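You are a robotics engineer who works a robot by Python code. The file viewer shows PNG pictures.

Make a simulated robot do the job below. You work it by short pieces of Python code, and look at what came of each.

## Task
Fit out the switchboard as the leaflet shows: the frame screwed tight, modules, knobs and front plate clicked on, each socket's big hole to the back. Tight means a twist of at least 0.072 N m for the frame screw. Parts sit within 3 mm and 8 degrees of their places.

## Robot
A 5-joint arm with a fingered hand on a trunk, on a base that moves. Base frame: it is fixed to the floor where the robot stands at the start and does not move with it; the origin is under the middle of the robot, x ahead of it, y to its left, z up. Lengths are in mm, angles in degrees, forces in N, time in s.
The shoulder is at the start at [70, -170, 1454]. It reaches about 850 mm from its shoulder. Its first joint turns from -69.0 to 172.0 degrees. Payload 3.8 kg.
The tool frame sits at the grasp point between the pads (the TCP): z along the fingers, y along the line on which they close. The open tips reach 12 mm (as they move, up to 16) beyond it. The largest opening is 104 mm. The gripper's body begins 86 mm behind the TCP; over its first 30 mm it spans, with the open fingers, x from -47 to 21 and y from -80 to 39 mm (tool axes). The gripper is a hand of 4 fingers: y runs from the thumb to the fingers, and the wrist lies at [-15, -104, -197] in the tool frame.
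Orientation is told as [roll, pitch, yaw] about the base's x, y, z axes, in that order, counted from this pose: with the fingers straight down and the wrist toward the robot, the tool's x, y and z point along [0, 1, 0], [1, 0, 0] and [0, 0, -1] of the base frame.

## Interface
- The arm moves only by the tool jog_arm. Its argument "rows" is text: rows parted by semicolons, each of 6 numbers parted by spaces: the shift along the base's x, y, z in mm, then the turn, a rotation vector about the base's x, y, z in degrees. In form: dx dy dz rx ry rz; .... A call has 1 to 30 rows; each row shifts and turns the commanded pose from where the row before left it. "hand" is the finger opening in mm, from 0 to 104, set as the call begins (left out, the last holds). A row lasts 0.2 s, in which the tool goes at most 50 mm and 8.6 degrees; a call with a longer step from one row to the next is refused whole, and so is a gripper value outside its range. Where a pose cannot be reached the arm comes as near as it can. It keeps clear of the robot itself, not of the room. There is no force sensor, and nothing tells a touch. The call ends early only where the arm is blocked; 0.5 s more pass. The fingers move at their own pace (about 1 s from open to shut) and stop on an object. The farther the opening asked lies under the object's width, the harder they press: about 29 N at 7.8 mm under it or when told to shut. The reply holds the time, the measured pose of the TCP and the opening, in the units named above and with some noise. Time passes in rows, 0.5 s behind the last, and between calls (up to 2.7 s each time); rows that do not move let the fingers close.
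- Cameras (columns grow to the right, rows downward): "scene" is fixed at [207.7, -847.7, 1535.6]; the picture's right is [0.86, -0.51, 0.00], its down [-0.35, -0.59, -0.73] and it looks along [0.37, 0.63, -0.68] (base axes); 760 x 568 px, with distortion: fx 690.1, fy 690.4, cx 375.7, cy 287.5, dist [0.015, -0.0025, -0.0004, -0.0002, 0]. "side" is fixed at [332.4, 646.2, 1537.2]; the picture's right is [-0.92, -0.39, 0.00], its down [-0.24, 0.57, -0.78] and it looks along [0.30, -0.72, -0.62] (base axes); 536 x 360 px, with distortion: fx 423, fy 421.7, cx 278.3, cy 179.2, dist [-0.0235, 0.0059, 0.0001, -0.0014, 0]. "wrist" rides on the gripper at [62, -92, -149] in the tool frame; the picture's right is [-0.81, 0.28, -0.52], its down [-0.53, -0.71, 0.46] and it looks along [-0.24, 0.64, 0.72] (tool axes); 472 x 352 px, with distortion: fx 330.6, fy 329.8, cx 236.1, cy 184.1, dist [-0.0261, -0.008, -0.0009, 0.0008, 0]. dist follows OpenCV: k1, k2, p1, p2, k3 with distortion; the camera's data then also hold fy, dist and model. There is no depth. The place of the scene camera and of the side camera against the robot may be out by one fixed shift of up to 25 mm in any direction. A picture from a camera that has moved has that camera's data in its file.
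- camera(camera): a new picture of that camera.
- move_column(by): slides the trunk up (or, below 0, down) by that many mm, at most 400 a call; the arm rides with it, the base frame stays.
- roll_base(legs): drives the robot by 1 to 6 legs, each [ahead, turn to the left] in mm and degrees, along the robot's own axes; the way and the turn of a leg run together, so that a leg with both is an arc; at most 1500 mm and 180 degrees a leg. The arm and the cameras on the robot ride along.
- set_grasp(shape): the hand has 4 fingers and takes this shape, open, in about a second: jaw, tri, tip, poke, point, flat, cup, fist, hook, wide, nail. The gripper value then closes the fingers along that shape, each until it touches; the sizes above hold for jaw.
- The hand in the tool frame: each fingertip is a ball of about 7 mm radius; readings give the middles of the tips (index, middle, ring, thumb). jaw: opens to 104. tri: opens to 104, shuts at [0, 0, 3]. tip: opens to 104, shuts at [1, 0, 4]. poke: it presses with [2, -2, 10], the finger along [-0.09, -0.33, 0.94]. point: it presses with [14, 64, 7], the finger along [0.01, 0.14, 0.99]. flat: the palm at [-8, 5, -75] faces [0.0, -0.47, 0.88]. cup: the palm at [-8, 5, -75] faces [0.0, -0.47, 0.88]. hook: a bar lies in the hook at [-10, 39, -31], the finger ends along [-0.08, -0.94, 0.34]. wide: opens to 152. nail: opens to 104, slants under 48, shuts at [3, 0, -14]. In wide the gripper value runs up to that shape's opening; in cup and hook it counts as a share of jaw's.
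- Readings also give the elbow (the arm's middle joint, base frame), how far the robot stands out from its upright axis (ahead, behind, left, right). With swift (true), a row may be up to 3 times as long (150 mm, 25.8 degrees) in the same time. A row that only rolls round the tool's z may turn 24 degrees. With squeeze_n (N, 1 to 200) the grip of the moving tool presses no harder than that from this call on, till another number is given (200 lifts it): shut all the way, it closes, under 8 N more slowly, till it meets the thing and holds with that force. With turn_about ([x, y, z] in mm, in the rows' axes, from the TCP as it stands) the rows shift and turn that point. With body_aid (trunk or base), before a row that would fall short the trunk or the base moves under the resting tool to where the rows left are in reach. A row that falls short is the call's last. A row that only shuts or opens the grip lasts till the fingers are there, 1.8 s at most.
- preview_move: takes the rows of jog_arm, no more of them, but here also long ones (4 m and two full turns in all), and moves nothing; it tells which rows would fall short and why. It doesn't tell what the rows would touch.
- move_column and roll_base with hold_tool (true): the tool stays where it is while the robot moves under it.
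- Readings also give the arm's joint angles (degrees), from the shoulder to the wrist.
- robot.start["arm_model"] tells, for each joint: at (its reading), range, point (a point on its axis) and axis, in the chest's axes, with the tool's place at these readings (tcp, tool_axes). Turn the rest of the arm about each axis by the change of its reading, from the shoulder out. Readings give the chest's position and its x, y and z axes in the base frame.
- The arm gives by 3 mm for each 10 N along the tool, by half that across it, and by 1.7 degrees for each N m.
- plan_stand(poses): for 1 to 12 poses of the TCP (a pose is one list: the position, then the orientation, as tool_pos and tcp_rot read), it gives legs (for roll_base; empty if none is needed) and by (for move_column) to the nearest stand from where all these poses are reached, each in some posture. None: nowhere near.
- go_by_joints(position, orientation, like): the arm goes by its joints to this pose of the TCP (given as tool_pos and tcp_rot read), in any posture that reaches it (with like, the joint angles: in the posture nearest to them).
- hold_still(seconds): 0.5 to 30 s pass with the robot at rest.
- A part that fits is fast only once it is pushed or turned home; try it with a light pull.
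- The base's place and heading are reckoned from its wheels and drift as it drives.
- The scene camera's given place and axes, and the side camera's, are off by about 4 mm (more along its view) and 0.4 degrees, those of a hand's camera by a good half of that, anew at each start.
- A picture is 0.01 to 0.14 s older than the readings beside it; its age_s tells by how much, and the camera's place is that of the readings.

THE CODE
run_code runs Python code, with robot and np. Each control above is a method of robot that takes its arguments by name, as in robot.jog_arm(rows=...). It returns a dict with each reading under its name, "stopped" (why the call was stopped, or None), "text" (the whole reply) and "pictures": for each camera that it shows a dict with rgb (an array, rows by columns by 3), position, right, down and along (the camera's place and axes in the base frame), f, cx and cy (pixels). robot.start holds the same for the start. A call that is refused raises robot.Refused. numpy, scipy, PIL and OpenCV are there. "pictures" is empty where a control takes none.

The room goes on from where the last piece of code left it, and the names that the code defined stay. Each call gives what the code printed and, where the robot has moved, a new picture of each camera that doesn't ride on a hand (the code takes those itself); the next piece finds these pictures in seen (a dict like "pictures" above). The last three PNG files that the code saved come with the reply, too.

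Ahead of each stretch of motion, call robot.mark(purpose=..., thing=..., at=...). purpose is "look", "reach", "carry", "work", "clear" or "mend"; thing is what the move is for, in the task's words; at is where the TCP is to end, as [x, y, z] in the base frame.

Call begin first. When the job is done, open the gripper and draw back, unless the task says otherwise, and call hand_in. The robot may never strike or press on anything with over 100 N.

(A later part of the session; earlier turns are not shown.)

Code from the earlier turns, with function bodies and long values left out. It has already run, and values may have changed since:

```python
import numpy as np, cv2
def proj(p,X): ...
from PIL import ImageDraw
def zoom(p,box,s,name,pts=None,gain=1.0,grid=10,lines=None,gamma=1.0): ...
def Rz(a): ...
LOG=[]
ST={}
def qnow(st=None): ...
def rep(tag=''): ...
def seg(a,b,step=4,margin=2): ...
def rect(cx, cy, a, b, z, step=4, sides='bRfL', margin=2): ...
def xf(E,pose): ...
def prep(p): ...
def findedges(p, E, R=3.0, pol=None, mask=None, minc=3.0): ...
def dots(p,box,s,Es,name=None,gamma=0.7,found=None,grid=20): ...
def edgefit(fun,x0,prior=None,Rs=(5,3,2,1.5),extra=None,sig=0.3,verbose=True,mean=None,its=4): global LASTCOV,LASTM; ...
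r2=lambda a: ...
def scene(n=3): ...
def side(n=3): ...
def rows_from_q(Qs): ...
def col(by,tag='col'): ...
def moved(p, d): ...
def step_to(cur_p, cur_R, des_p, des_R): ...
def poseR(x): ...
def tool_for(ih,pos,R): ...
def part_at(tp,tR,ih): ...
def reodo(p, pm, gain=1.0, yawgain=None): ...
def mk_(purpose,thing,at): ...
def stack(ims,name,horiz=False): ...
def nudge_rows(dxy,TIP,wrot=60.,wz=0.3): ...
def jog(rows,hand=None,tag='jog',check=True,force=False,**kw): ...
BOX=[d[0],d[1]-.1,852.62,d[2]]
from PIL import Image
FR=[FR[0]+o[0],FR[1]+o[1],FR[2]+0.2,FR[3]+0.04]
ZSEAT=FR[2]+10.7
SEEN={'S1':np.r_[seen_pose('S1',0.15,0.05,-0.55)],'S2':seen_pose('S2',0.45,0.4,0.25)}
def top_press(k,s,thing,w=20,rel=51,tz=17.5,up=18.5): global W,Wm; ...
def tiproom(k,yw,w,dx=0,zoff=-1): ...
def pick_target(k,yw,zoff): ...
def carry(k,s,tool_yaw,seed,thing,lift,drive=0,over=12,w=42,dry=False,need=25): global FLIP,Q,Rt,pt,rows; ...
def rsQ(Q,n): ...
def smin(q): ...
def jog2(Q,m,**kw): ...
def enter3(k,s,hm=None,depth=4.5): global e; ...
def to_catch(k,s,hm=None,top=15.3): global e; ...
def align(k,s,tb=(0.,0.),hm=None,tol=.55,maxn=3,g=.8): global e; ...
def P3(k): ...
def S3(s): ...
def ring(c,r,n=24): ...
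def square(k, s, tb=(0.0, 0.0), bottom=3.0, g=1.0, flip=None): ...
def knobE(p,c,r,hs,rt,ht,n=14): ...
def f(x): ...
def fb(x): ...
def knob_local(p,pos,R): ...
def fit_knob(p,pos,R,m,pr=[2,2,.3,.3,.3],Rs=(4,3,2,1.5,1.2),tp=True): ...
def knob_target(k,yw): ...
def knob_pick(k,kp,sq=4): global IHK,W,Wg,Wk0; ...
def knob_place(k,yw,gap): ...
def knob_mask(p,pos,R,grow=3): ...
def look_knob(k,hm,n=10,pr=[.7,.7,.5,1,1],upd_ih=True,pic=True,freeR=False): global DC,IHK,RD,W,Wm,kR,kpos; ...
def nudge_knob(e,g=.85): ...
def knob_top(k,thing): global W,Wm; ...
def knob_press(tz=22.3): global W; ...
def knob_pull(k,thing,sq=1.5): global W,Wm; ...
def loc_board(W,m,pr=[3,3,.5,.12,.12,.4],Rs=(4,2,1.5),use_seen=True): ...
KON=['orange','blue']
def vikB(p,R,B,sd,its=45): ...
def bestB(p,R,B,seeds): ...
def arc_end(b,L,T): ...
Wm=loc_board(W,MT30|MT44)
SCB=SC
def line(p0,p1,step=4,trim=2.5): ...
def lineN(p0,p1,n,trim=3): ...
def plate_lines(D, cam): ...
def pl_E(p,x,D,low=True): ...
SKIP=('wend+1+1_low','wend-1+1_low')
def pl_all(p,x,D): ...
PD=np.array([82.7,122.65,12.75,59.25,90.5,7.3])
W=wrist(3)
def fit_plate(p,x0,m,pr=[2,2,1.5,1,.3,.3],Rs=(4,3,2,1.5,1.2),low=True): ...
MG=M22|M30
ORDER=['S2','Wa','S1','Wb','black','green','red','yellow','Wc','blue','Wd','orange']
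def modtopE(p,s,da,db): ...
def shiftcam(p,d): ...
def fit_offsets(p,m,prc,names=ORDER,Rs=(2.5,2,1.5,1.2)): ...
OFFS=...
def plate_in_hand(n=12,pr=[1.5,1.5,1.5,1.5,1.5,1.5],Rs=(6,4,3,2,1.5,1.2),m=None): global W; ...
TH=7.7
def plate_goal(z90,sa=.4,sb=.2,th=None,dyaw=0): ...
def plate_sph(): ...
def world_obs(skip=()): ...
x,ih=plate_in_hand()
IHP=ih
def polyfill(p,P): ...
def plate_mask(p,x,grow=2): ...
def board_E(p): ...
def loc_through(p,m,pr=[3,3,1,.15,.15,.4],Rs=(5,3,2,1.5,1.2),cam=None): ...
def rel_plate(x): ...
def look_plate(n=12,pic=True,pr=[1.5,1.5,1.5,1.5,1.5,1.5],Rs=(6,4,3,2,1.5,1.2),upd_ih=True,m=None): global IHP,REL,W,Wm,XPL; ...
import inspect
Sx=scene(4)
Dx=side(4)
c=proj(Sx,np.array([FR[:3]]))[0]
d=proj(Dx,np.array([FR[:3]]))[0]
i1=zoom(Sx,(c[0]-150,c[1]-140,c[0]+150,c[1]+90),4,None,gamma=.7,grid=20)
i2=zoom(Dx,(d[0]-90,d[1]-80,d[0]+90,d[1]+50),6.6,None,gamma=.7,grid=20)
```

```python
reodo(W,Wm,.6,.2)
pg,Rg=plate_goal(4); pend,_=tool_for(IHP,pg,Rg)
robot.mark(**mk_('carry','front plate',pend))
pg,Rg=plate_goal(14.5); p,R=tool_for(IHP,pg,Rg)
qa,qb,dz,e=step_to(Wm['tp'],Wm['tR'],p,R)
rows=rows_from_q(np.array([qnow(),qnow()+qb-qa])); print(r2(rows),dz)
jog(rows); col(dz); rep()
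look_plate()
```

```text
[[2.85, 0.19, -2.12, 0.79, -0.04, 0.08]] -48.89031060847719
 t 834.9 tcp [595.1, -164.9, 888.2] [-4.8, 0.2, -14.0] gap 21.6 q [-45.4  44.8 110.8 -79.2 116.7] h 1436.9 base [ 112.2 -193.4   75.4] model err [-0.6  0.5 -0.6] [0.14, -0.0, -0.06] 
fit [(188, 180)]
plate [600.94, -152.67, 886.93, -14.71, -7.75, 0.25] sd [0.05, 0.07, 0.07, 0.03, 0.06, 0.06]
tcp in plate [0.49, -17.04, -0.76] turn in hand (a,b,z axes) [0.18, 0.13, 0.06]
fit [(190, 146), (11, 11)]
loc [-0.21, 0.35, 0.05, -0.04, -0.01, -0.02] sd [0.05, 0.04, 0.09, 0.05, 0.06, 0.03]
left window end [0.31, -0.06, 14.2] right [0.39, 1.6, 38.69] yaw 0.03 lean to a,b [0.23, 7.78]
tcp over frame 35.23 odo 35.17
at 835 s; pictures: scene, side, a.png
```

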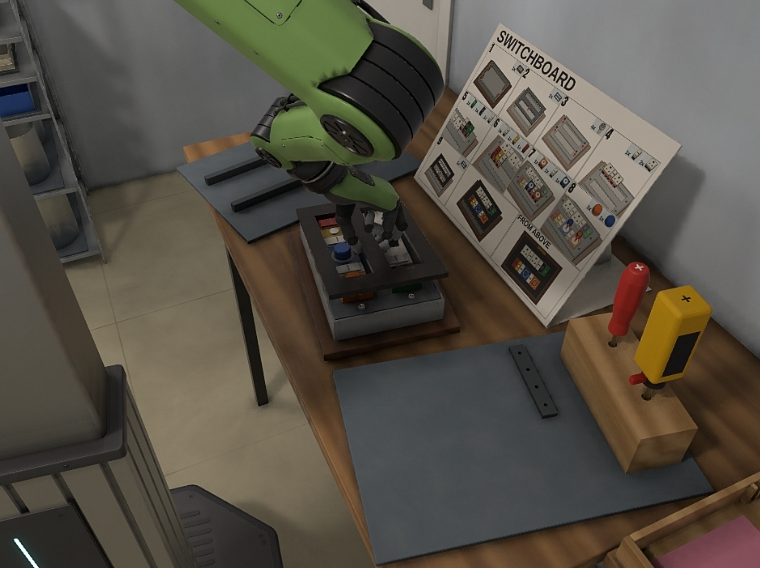

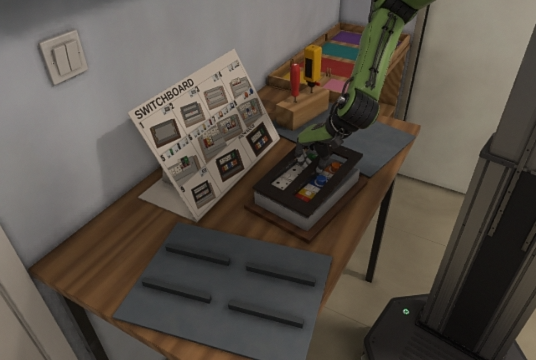

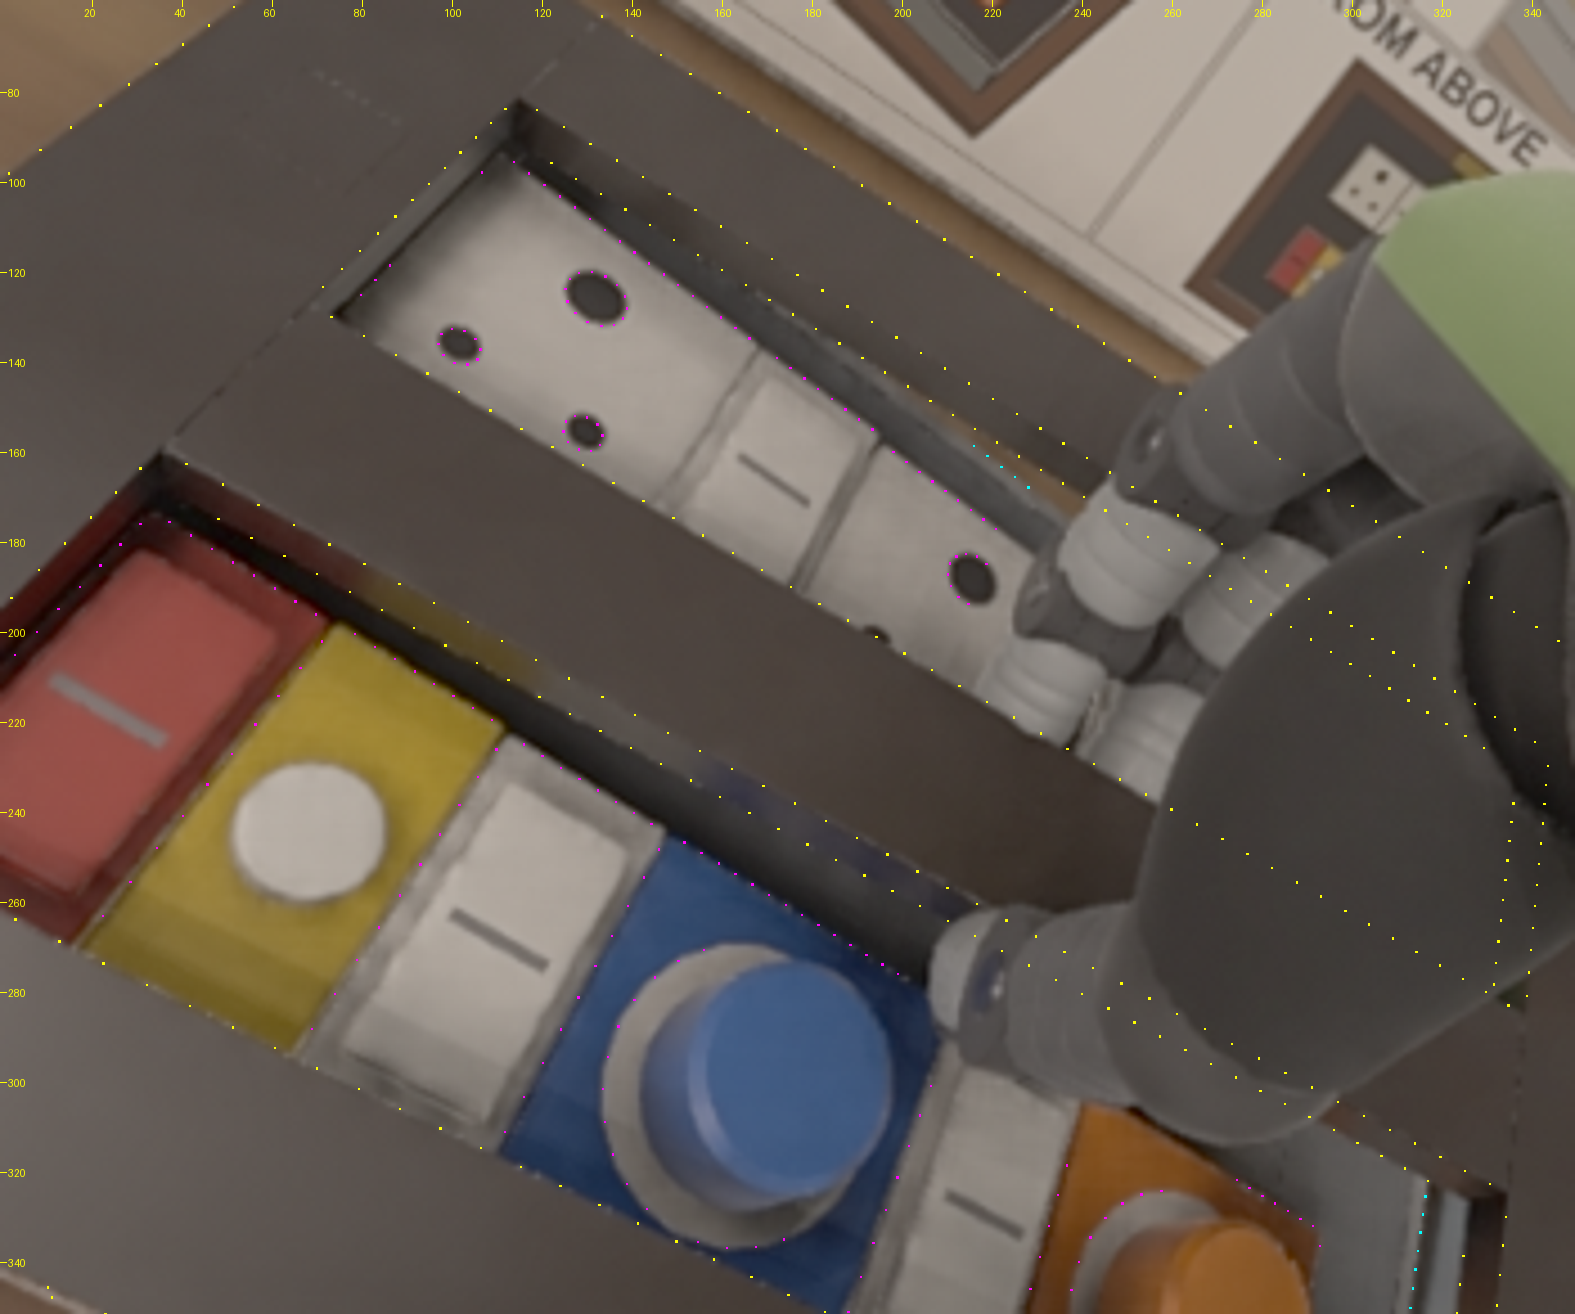

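```python
TIPL=IHP[0]+IHP[1]@np.array([0,90.5,-7.3])
dxy=(Rz(FR[3])@[0.08,0.42,0])[:2]
rows,dq,dv=nudge_rows(dxy,TIPL); print(r2(rows),r2(dq),r2(dv))
jog(rows); rep()
look_plate(pic=False)
```

```text
[[0.19, 0.37, 0.04, 0.03, -0.02, 0.01]] [0.05, 0.01, -0.01, 0.01, -0.01] [0.18, 0.39, 0.1]
 t 835.1 tcp [595.3, -164.7, 887.9] [-4.8, 0.2, -14.0] gap 21.6 q [-45.3  44.8 110.8 -79.2 116.6] h 1437.0 base [ 112.5 -193.2   75.4] model err [-0.8 -0.2 -1. ] [0.11, -0.01, -0.14] 
fit [(185, 173)]
plate [601.13, -152.49, 886.64, -14.71, -7.76, 0.29] sd [0.05, 0.07, 0.07, 0.03, 0.06, 0.06]
tcp in plate [0.52, -17.01, -0.77] turn in hand (a,b,z axes) [-0.01, 0.03, 0.0]
fit [(191, 142), (11, 11)]
loc [-0.31, 0.37, -0.05, -0.11, -0.09, -0.11] sd [0.05, 0.04, 0.08, 0.05, 0.05, 0.03]
left window end [0.55, 0.14, 13.68] right [0.3, 1.83, 38.37] yaw -0.08 lean to a,b [0.19, 7.84]
tcp over frame 34.81 odo 34.86
at 835 s; pictures: scene, side
```

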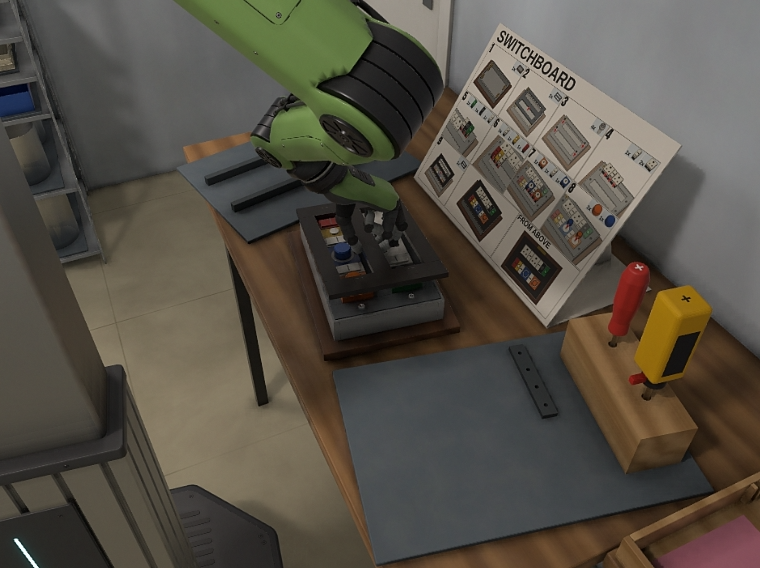

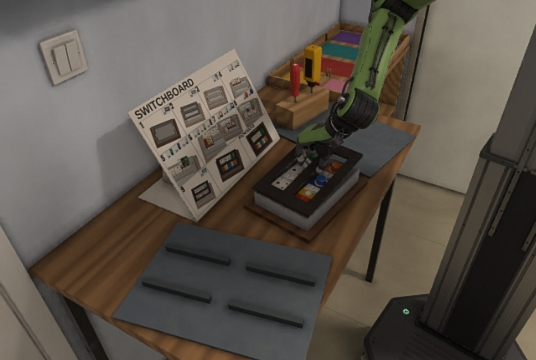

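```python
col(-9.5); rep()
look_plate(pr=[1.5,1.5,1.5,1.5,2.5,1.5])
```

```text
t 836.0 tcp [596.4, -164.7, 879.7] [-4.8, 0.3, -14.0] gap 19.8 q [-45.   44.6 110.4 -78.9 116.4] h 1429.1 base [ 112.9 -193.4   75.4] model err [-0.8 -1.1  0.1] [-0.01, 0.03, -0.11] 
fit [(197, 179)]
plate [601.82, -151.59, 877.0, -14.75, -7.42, 0.53] sd [0.05, 0.06, 0.07, 0.03, 0.06, 0.06]
tcp in plate [0.25, -17.13, -0.46] turn in hand (a,b,z axes) [0.27, 0.23, -0.02]
fit [(150, 103), (0, 0)]
loc [-0.37, 0.23, 0.04, -0.12, 0.09, -0.02] sd [0.05, 0.05, 0.1, 0.08, 0.08, 0.04]
left window end [0.72, 1.12, 4.56] right [0.78, 2.69, 28.37] yaw 0.02 lean to a,b [0.58, 7.56]
tcp over frame 25.49 odo 25.45
at 836 s; pictures: scene, side, a.png
```

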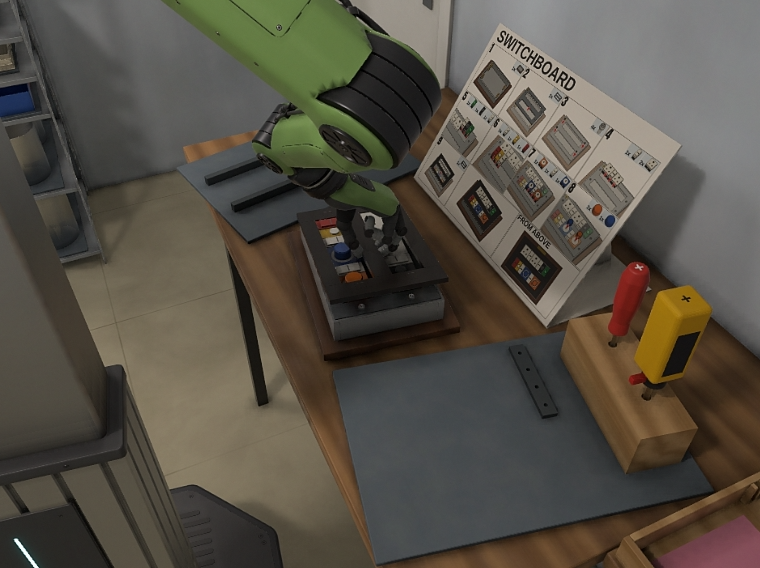

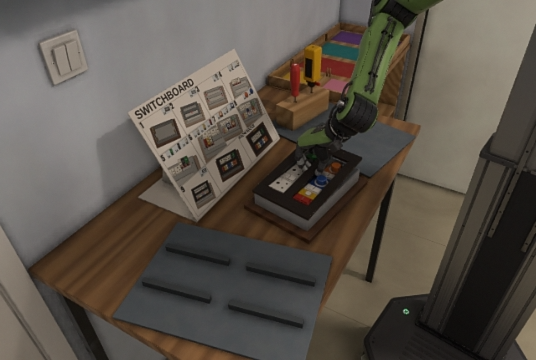

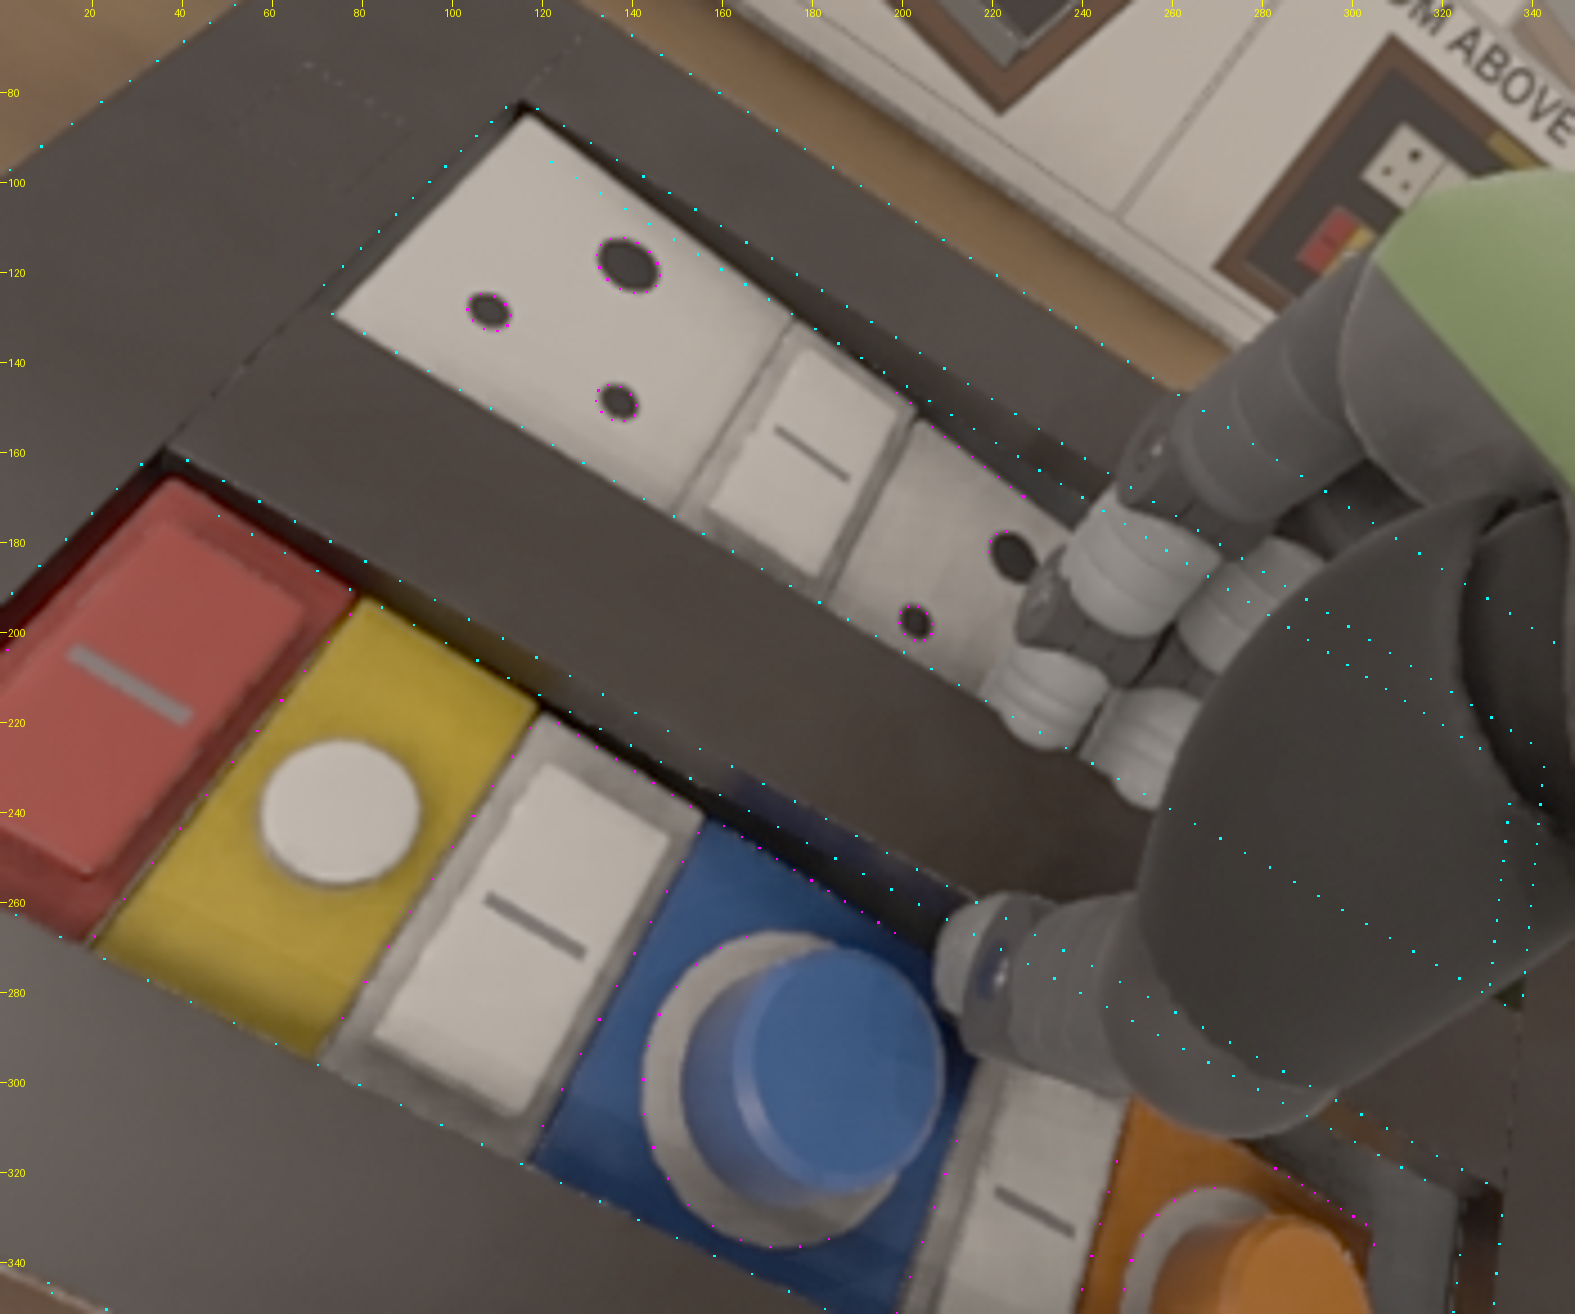

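```python
print(ST['fingertips'],ST['finger_gap'])
for t_,s_ in LOG[-8:]: print(t_,s_['clock'],s_['finger_gap'],s_['fingertips'])
look_plate(n=16,pic=False)
print(ST['fingertips'],ST['finger_gap'])
Sx=scene(6); Dx=side(6)
i1=zoom(Sx,(290,190,460,320),7,None,gamma=.6,grid=20)
i2=zoom(Dx,(245,135,375,225),9.15,None,gamma=.6,grid=20)
stack([i1,i2],'b.png')
```

```text
[[8.4, 14.4, 4.0], [-7.9, 15.5, 2.7], [-24.5, -3.5, -65.2], [-0.5, -17.3, 1.7]] 19.8
grip 825.8 22.5 [[9.0, 16.6, 3.7], [-9.2, 16.9, 3.9], [-25.2, -6.8, -56.4], [0.3, -19.0, 3.0]]
col 826.8 21.6 [[9.0, 16.6, 3.7], [-9.1, 17.1, 2.4], [-25.0, -6.8, -63.7], [0.3, -19.0, 3.0]]
col 829.4 21.6 [[9.0, 16.6, 3.7], [-9.1, 17.1, 2.4], [-24.5, -3.5, -65.2], [0.3, -19.0, 3.0]]
jog 833.2 21.6 [[9.0, 16.6, 3.7], [-8.9, 15.9, 2.8], [-24.5, -3.5, -65.2], [0.3, -19.0, 3.0]]
jog 833.7 21.6 [[9.0, 16.6, 3.7], [-8.9, 15.9, 2.8], [-24.5, -3.5, -65.2], [0.3, -19.0, 3.0]]
col 834.9 21.6 [[9.0, 16.6, 3.7], [-8.9, 15.9, 2.8], [-24.5, -3.5, -65.2], [0.3, -19.0, 3.0]]
jog 835.1 21.6 [[9.0, 16.6, 3.7], [-8.9, 15.9, 2.8], [-24.5, -3.5, -65.2], [0.3, -19.0, 3.0]]
col 836.0 19.8 [[8.4, 14.4, 4.0], [-7.9, 15.5, 2.7], [-24.5, -3.5, -65.2], [-0.5, -17.3, 1.7]]
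fit [(198, 180)]
plate [601.82, -151.58, 877.0, -14.75, -7.43, 0.52] sd [0.05, 0.06, 0.07, 0.03, 0.05, 0.06]
tcp in plate [0.25, -17.14, -0.47] turn in hand (a,b,z axes) [-0.0, -0.0, 0.0]
fit [(150, 102), (0, 0)]
loc [-0.38, 0.22, 0.0, -0.09, 0.09, -0.02] sd [0.05, 0.05, 0.1, 0.08, 0.08, 0.04]
left window end [0.73, 1.13, 4.56] right [0.76, 2.69, 28.31] yaw 0.01 lean to a,b [0.59, 7.54]
tcp over frame 25.45 odo 25.45
[[8.4, 14.4, 4.0], [-7.9, 15.5, 2.7], [-24.5, -3.5, -65.2], [-0.5, -17.3, 1.7]] 19.8
at 836 s; pictures: b.png
```

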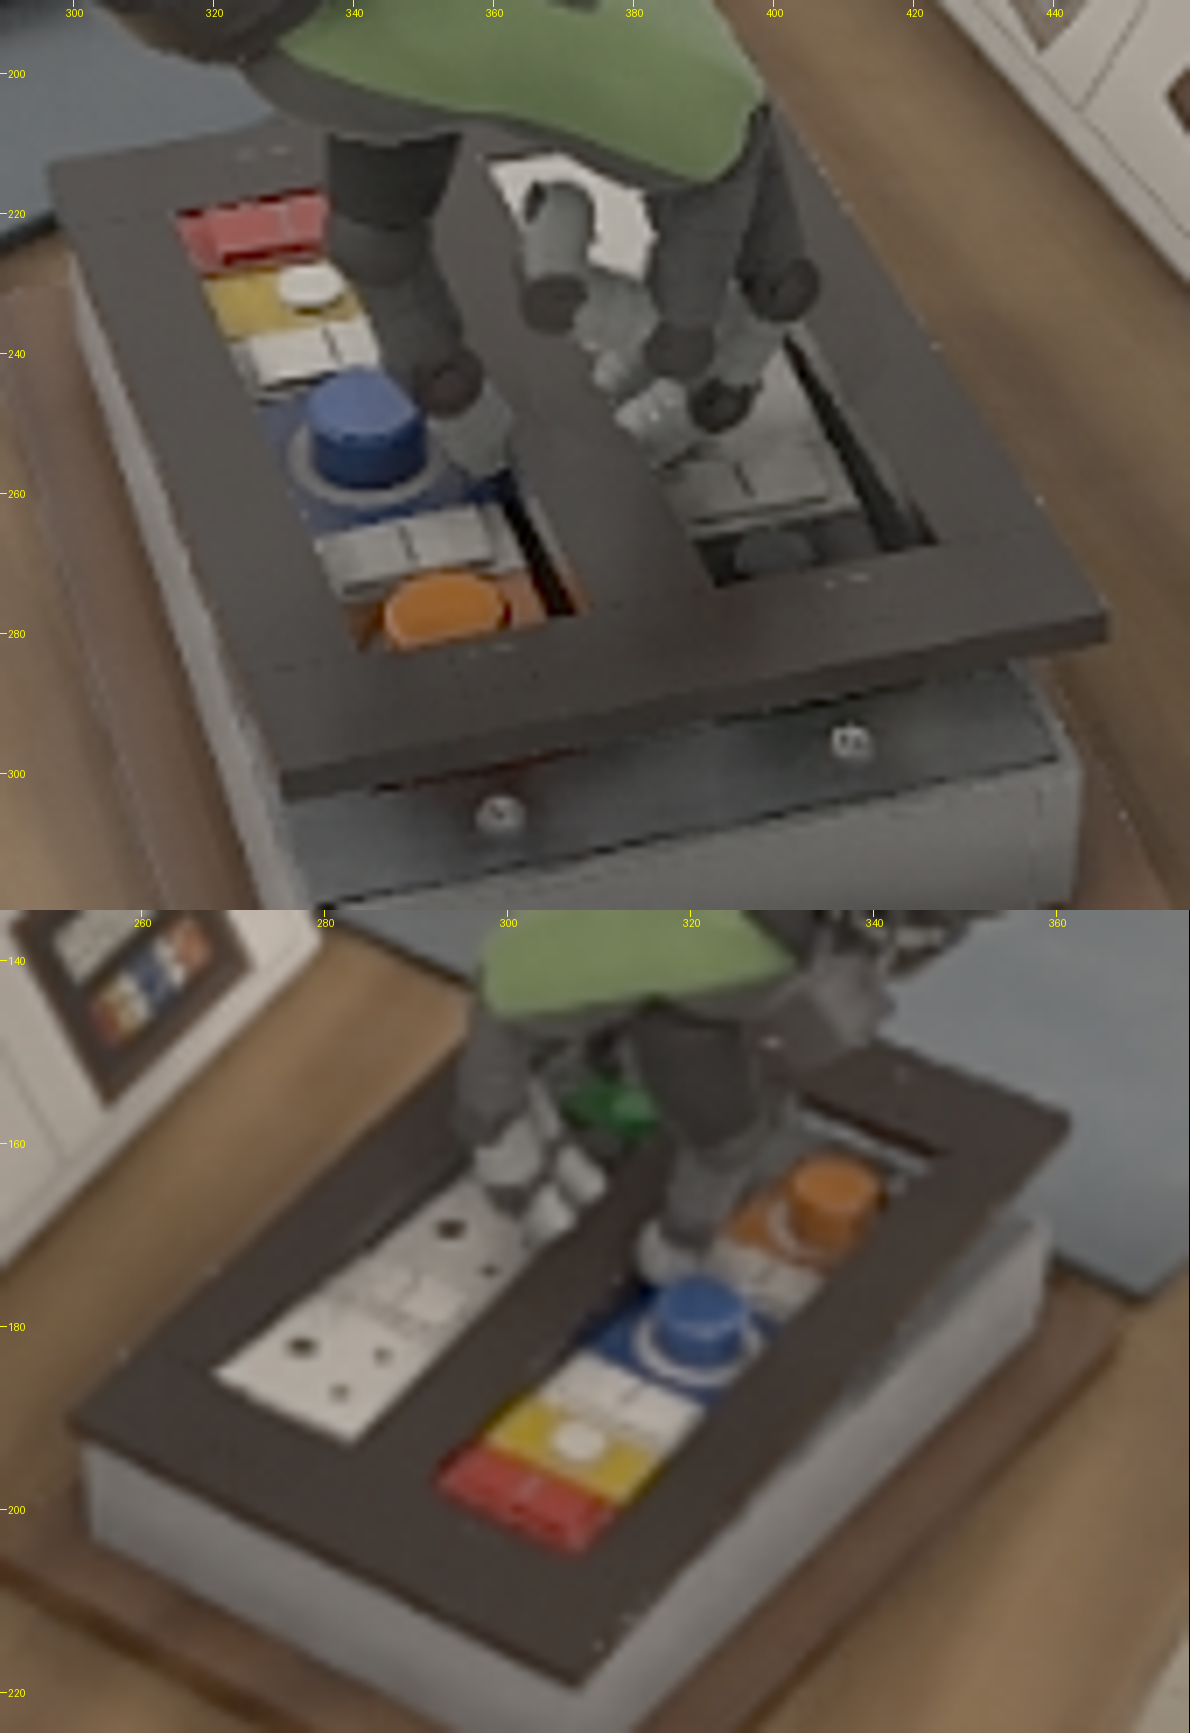

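```python
dxy=(Rz(FR[3])@[-0.35,-1.0,0])[:2]
rows,dq,dv=nudge_rows(dxy,TIPL); print(r2(rows),r2(dq),r2(dv))
jog(list(rows)+[np.zeros(6)]); rep(); print(ST['fingertips'])
look_plate(n=16)
```

```text
[[-0.6, -0.85, -0.11, -0.06, 0.05, -0.02]] [-0.12, -0.02, 0.05, -0.01, 0.02] [-0.59, -0.88, -0.25]
 t 836.4 tcp [595.0, -165.2, 878.6] [-4.8, 0.3, -14.0] gap 19.3 q [-45.2  44.6 110.4 -78.8 116.5] h 1429.1 base [ 113.3 -193.3   75.4] model err [-1.9 -0.3 -0.5] [0.05, -0.05, -0.08] 
[[8.4, 14.4, 4.0], [-7.9, 15.5, 2.7], [-24.5, -3.5, -65.2], [-0.5, -17.3, 1.7]]
fit [(195, 172)]
plate [600.82, -152.44, 876.25, -14.72, -7.12, 0.67] sd [0.05, 0.06, 0.06, 0.03, 0.05, 0.06]
tcp in plate [0.44, -17.07, -0.3] turn in hand (a,b,z axes) [0.29, 0.1, 0.04]
fit [(149, 108), (0, 0)]
loc [0.49, 0.55, 0.57, -0.37, 0.21, -0.31] sd [0.06, 0.04, 0.1, 0.08, 0.08, 0.04]
left window end [1.18, 0.57, 4.3] right [0.44, 2.13, 28.03] yaw -0.24 lean to a,b [0.81, 7.53]
tcp over frame 25.33 odo 24.76
at 836 s; pictures: scene, side, a.png
```

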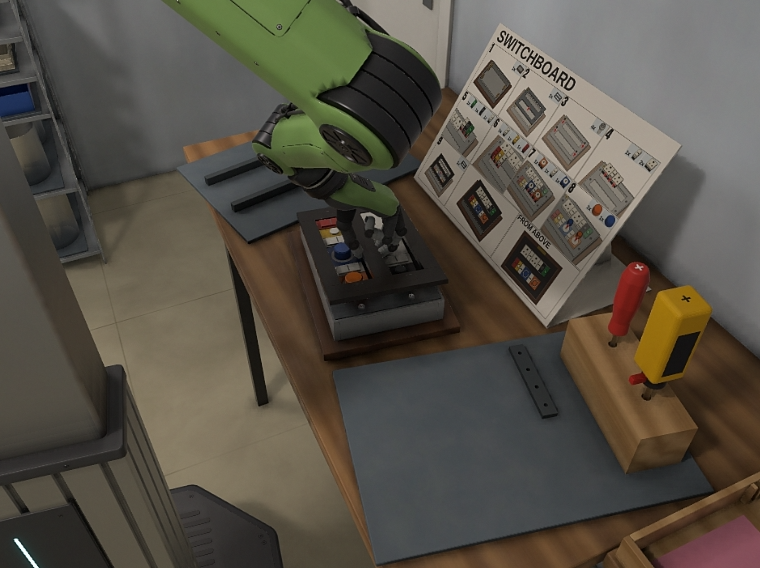

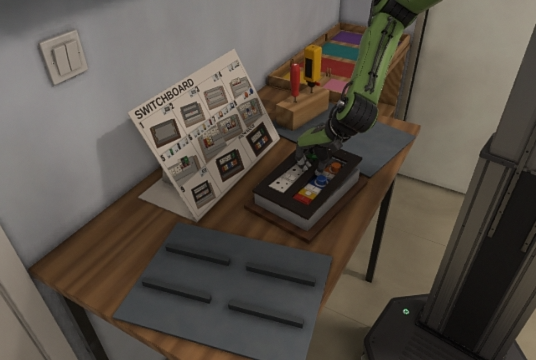

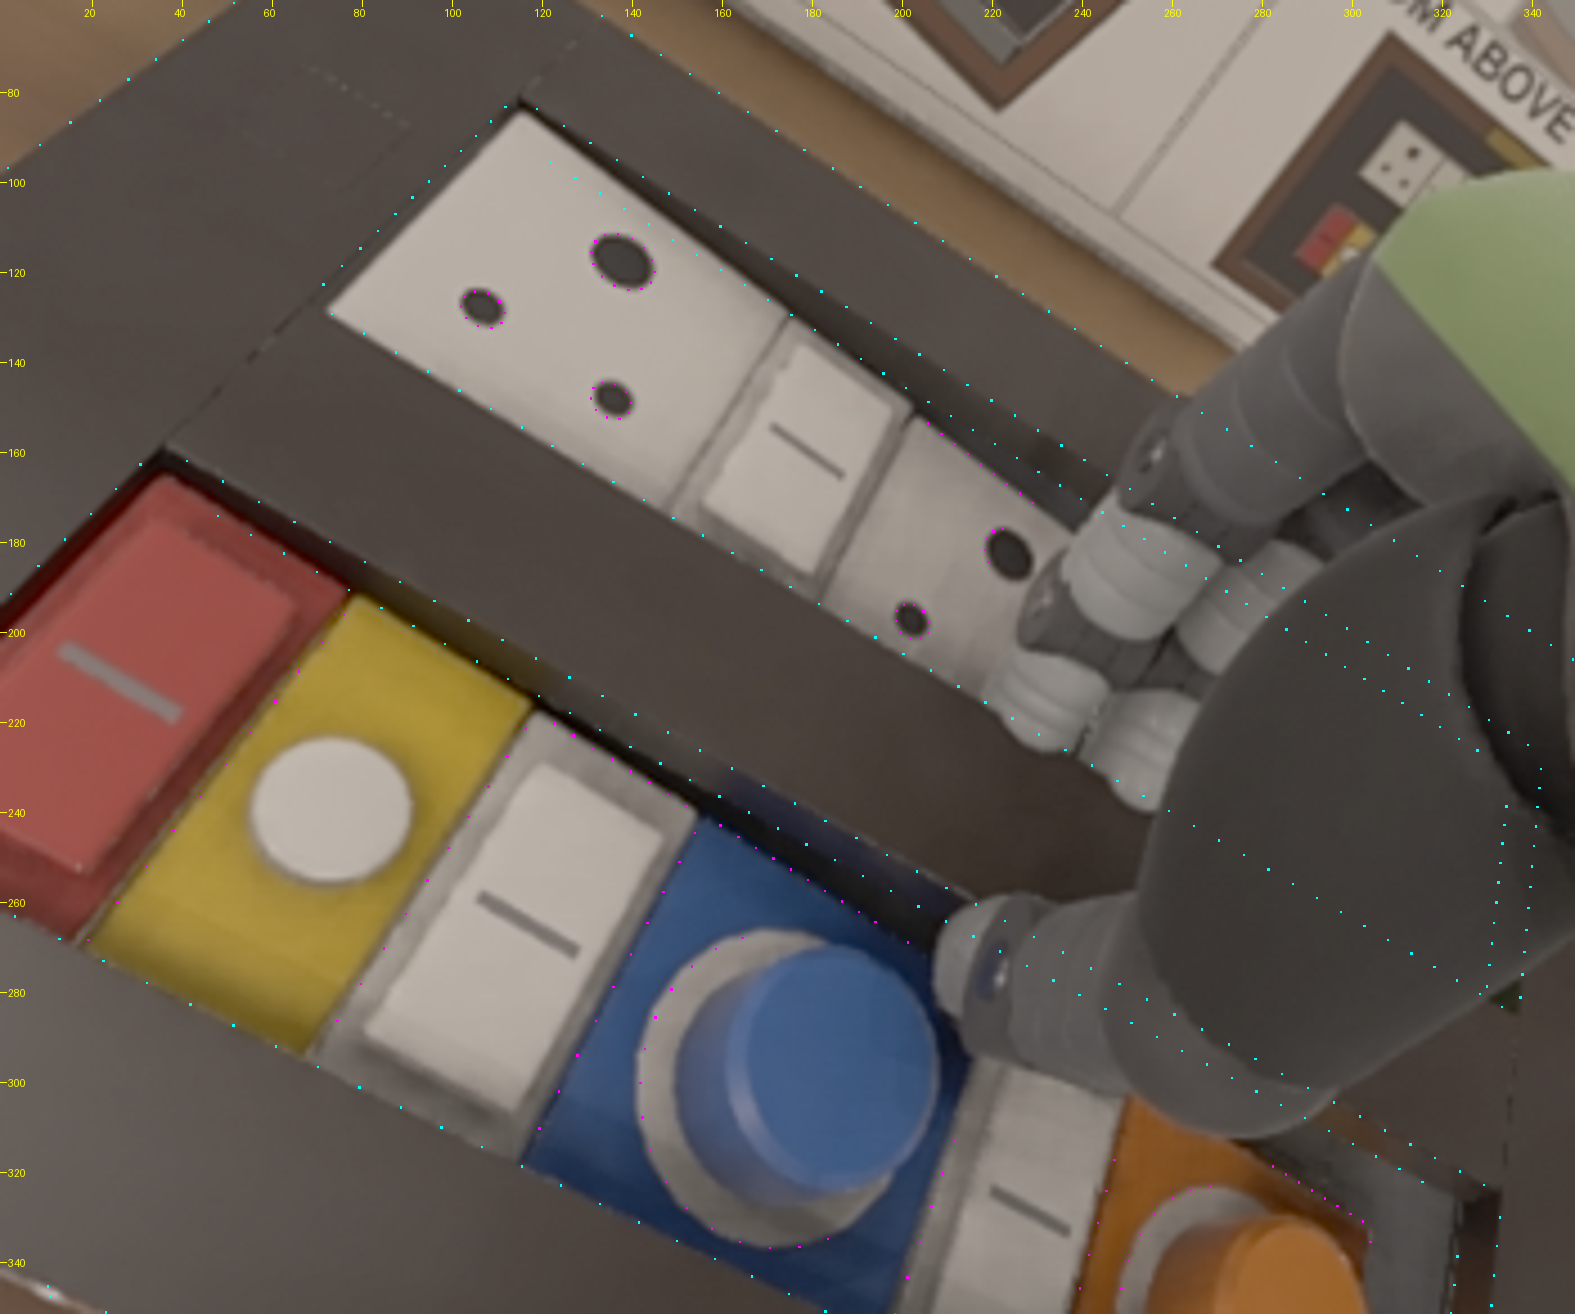

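```python
x=part_at(W['tp'],W['tR'],IHP)
for Rs_,pr_ in (((2,1.5,1.2,1.0),[1,1,.5,.1,.1,.15]),((3,2,1.5,1.2),[1,1,.5,.1,.1,.15]),((1.5,1.2,1.0),[1,1,.5,.1,.1,.15])):
    Wm=loc_through(W,MG|plate_mask(W,x),pr=pr_,Rs=Rs_); XPL=part_at(Wm['tp'],Wm['tR'],IHP); REL=rel_plate(XPL); print('tcp',r2(Wm['tp'][2]-FR[2]))
Es=[]
for E in Wm['E']:
    uv=proj(Wm,E[:,:3]).round().astype(int); ok=(uv[:,0]>=0)&(uv[:,0]<472)&(uv[:,1]>=0)&(uv[:,1]<352); ok[ok]&=~Wm['m'][uv[ok,1],uv[ok,0]]
    if ok.any(): Es.append(E[ok])
dots(Wm,(0,70,260,352),6,Es+[pl_all(Wm,XPL,PD)],'a.png',gamma=.55)
```

```text
fit [(143, 103), (0, 0)]
loc [0.68, -0.18, 0.34, -0.02, 0.02, 0.25] sd [0.06, 0.04, 0.1, 0.07, 0.07, 0.04]
left window end [0.55, 0.05, 4.79] right [1.53, 1.45, 27.29] yaw 0.31 lean to a,b [0.64, 7.14]
tcp 25.1
fit [(147, 107), (0, 0)]
loc [0.67, -0.18, 0.38, -0.02, 0.03, 0.25] sd [0.06, 0.04, 0.1, 0.07, 0.06, 0.04]
left window end [0.52, 0.04, 4.82] right [1.52, 1.45, 27.34] yaw 0.32 lean to a,b [0.66, 7.15]
tcp 25.14
fit [(148, 103), (0, 0)]
loc [0.56, -0.2, 0.12, 0.1, -0.03, 0.19] sd [0.05, 0.04, 0.09, 0.07, 0.07, 0.03]
left window end [0.56, 0.04, 4.81] right [1.35, 1.4, 26.91] yaw 0.25 lean to a,b [0.64, 7.02]
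tcp 24.88
at 836 s; pictures: a.png
```

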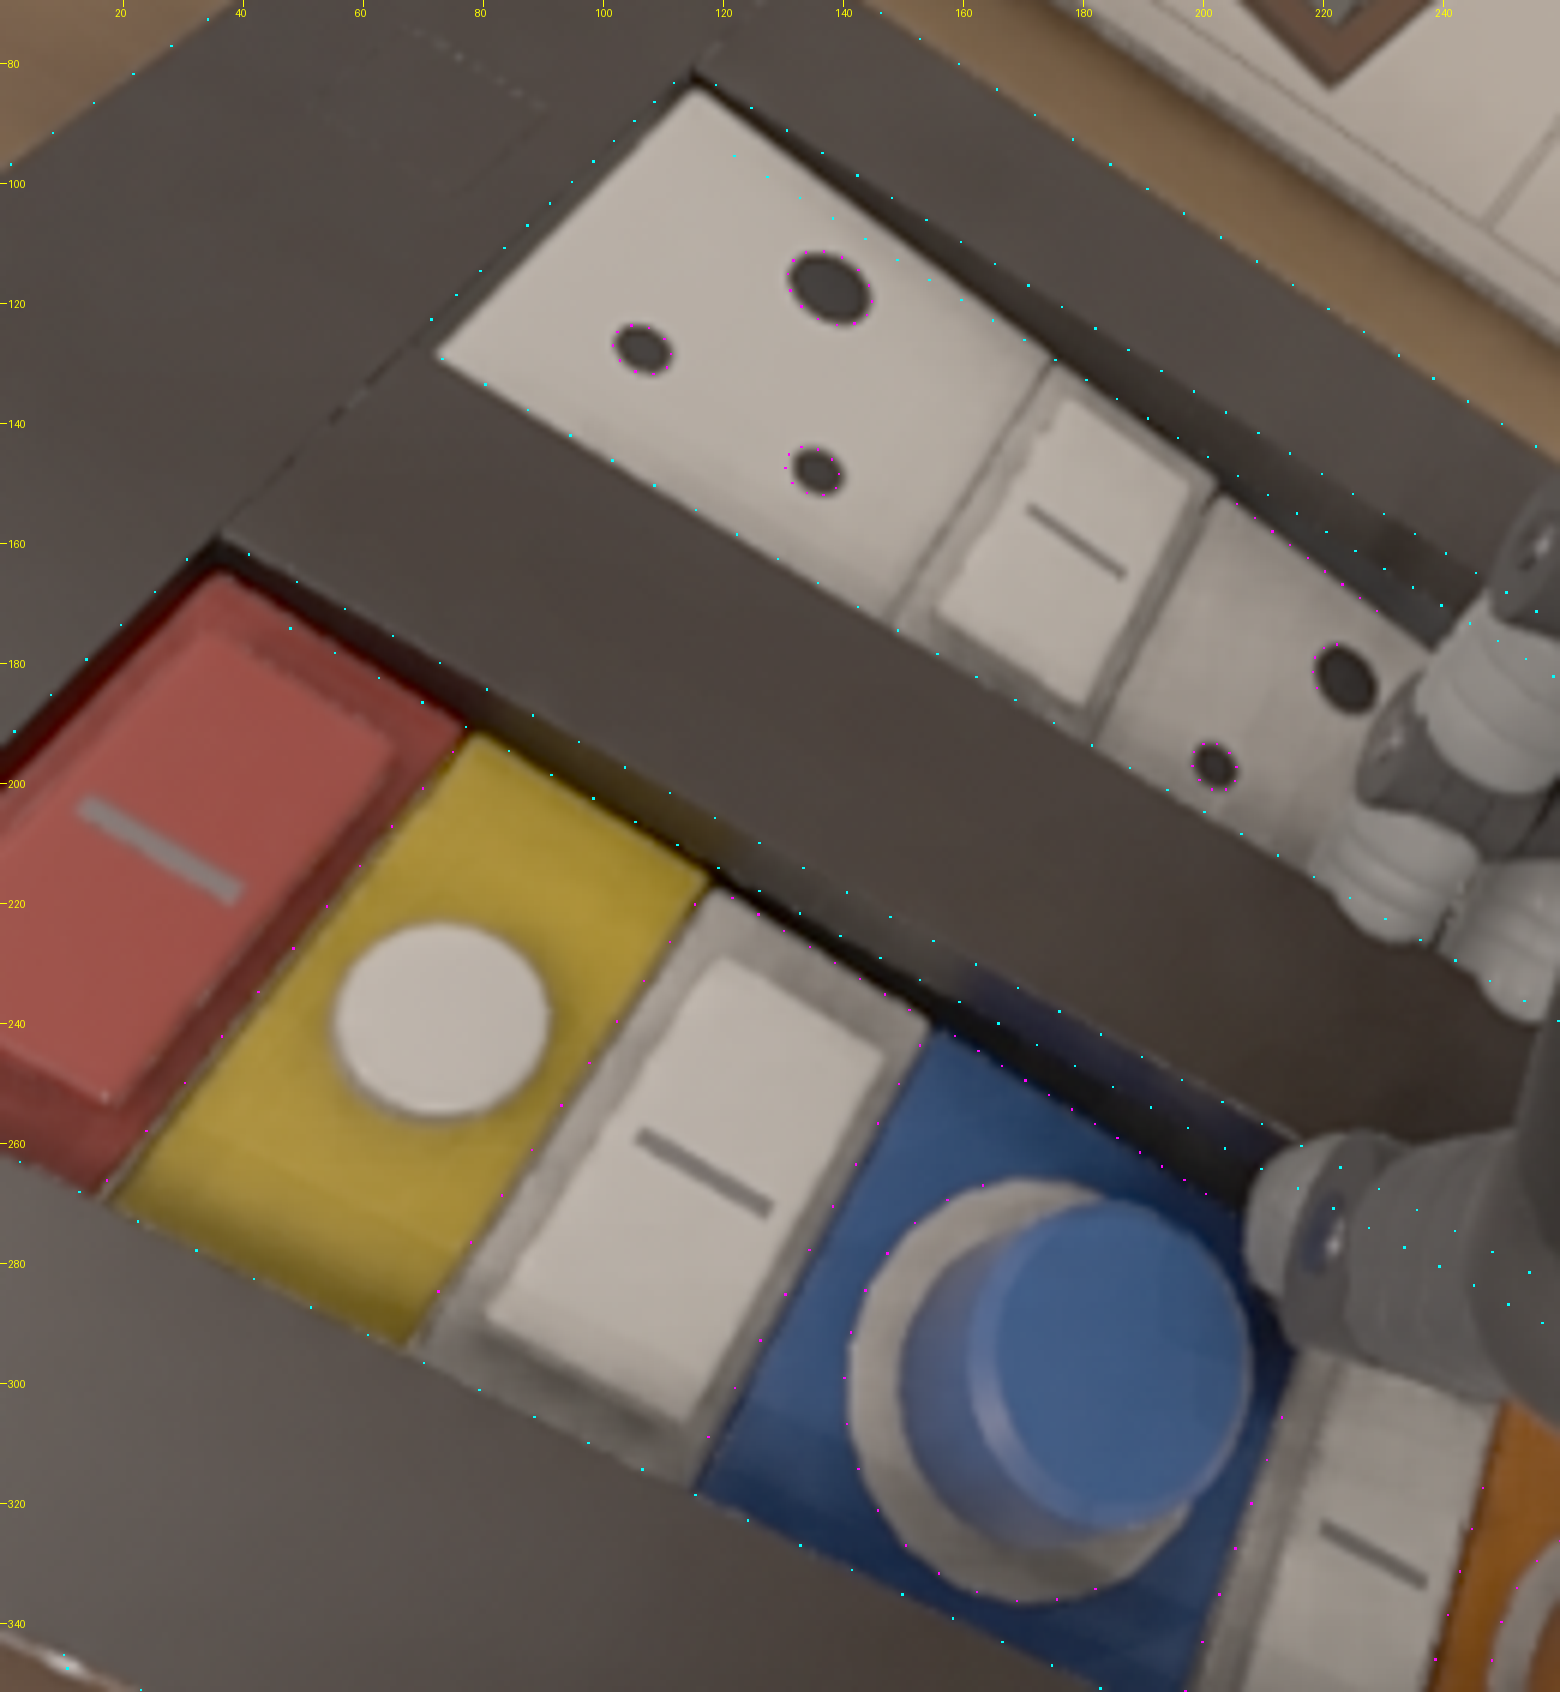

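```python
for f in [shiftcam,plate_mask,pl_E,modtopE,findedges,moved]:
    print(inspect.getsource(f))
print(SKIP,BOX)
Sx=scene(16); prep(Sx)
print(type(SCB), SCB.keys() if isinstance(SCB,dict) else None)
```

```text
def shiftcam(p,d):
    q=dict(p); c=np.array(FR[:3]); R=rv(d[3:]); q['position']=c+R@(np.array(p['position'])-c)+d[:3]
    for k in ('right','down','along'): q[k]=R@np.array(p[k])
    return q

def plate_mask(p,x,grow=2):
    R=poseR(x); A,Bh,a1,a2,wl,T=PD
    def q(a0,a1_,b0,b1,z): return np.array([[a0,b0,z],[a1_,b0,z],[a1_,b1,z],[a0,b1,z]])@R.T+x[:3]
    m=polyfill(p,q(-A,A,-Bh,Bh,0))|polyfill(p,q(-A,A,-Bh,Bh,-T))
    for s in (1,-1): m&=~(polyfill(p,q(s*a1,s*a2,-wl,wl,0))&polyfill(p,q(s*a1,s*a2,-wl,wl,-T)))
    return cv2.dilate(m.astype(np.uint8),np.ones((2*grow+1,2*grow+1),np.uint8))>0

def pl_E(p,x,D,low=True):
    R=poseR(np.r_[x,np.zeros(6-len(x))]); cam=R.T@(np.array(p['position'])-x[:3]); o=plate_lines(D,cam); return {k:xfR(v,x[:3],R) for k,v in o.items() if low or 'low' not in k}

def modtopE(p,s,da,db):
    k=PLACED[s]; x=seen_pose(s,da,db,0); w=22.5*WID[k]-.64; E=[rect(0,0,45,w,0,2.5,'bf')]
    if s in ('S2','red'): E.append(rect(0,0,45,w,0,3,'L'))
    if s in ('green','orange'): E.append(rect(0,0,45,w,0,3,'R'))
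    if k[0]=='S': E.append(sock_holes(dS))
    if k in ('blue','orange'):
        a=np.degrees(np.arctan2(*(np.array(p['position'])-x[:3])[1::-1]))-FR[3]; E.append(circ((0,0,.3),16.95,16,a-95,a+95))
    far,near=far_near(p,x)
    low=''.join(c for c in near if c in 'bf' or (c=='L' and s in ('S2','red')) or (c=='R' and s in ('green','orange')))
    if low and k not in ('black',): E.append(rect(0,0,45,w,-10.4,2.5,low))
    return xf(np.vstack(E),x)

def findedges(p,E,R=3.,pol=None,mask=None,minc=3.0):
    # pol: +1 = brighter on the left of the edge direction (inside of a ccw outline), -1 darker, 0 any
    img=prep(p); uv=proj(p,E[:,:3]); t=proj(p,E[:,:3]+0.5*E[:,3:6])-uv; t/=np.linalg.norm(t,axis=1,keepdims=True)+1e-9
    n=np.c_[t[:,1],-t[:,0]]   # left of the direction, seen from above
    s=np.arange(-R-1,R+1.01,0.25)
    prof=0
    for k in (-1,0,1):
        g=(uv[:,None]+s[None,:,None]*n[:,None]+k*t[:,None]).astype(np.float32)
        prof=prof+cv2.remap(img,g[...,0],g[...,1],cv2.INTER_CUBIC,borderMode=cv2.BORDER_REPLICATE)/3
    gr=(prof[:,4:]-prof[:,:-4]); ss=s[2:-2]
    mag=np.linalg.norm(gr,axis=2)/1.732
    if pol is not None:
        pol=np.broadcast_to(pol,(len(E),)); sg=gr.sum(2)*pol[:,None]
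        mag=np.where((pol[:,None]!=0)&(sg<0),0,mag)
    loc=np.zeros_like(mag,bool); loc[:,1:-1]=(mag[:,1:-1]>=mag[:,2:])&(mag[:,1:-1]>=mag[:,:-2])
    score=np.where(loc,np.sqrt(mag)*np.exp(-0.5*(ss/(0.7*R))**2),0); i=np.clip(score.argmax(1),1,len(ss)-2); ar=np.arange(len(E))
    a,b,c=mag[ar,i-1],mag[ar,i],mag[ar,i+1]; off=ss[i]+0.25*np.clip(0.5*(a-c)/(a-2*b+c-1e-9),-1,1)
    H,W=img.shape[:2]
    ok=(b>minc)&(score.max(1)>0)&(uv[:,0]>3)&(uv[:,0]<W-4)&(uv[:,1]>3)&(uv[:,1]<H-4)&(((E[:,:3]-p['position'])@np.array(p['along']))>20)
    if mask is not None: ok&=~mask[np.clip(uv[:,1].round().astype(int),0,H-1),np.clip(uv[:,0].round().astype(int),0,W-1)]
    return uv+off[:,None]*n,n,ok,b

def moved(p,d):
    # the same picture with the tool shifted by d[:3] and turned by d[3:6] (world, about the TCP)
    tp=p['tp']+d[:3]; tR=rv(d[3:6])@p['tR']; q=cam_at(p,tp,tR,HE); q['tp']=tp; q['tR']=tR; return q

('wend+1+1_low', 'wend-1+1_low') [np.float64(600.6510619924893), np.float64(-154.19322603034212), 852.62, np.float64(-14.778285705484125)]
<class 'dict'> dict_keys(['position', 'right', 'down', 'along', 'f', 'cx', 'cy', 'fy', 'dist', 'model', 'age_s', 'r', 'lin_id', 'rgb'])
at 836 s; pictures: none, as the robot has not moved
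```

```python
B0=dict(SCB); prep(B0)
m0=np.zeros((568,760),bool)
Bq=loc_through(B0,m0,pr=[2,2,1,.1,.1,.3],Rs=(3,2,1.5,1.2),cam=shiftcam)
Sq=dict(Sx)
for k in ('position','right','down','along'): Sq[k]=Bq[k]
im_=Image.new('L',(760,568),0); ImageDraw.Draw(im_).polygon([(300,180),(420,180),(410,235),(400,255),(378,258),(360,260),(350,258),(334,225)],fill=1); mh=np.array(im_)>0
x0=XPL.copy()
xs=edgefit(lambda x:[(Sq,pl_all(Sq,x,PD),0,mh)],x0,[1.5,1.5,1,.5,.5,.5],Rs=(2.5,2,1.5,1.2)); print(r2(xs),r2(np.sqrt(np.diag(LASTCOV)))); rel_plate(xs)
i1=dots(Sq,(290,195,460,345),8,[pl_all(Sq,xs,PD),Bq['E'][1]],None,gamma=.6)
i1.save('a.png')
dots(Bq,(290,195,460,345),8,Bq['E'],'b.png',gamma=.6)
```

```text
fit [(574, 508), (255, 229)]
loc [0.74, 0.43, -0.84, 0.05, 0.11, 0.02] sd [0.19, 0.33, 0.32, 0.03, 0.05, 0.03]
fit [(340, 273)]
[601.31, -152.27, 876.54, -14.79, -7.13, 0.83] [0.23, 0.45, 0.41, 0.05, 0.06, 0.08]
left window end [0.81, 0.35, 4.76] right [0.81, 1.75, 27.23] yaw 0.0 lean to a,b [0.83, 7.13]
at 836 s; pictures: a.png, b.png
```

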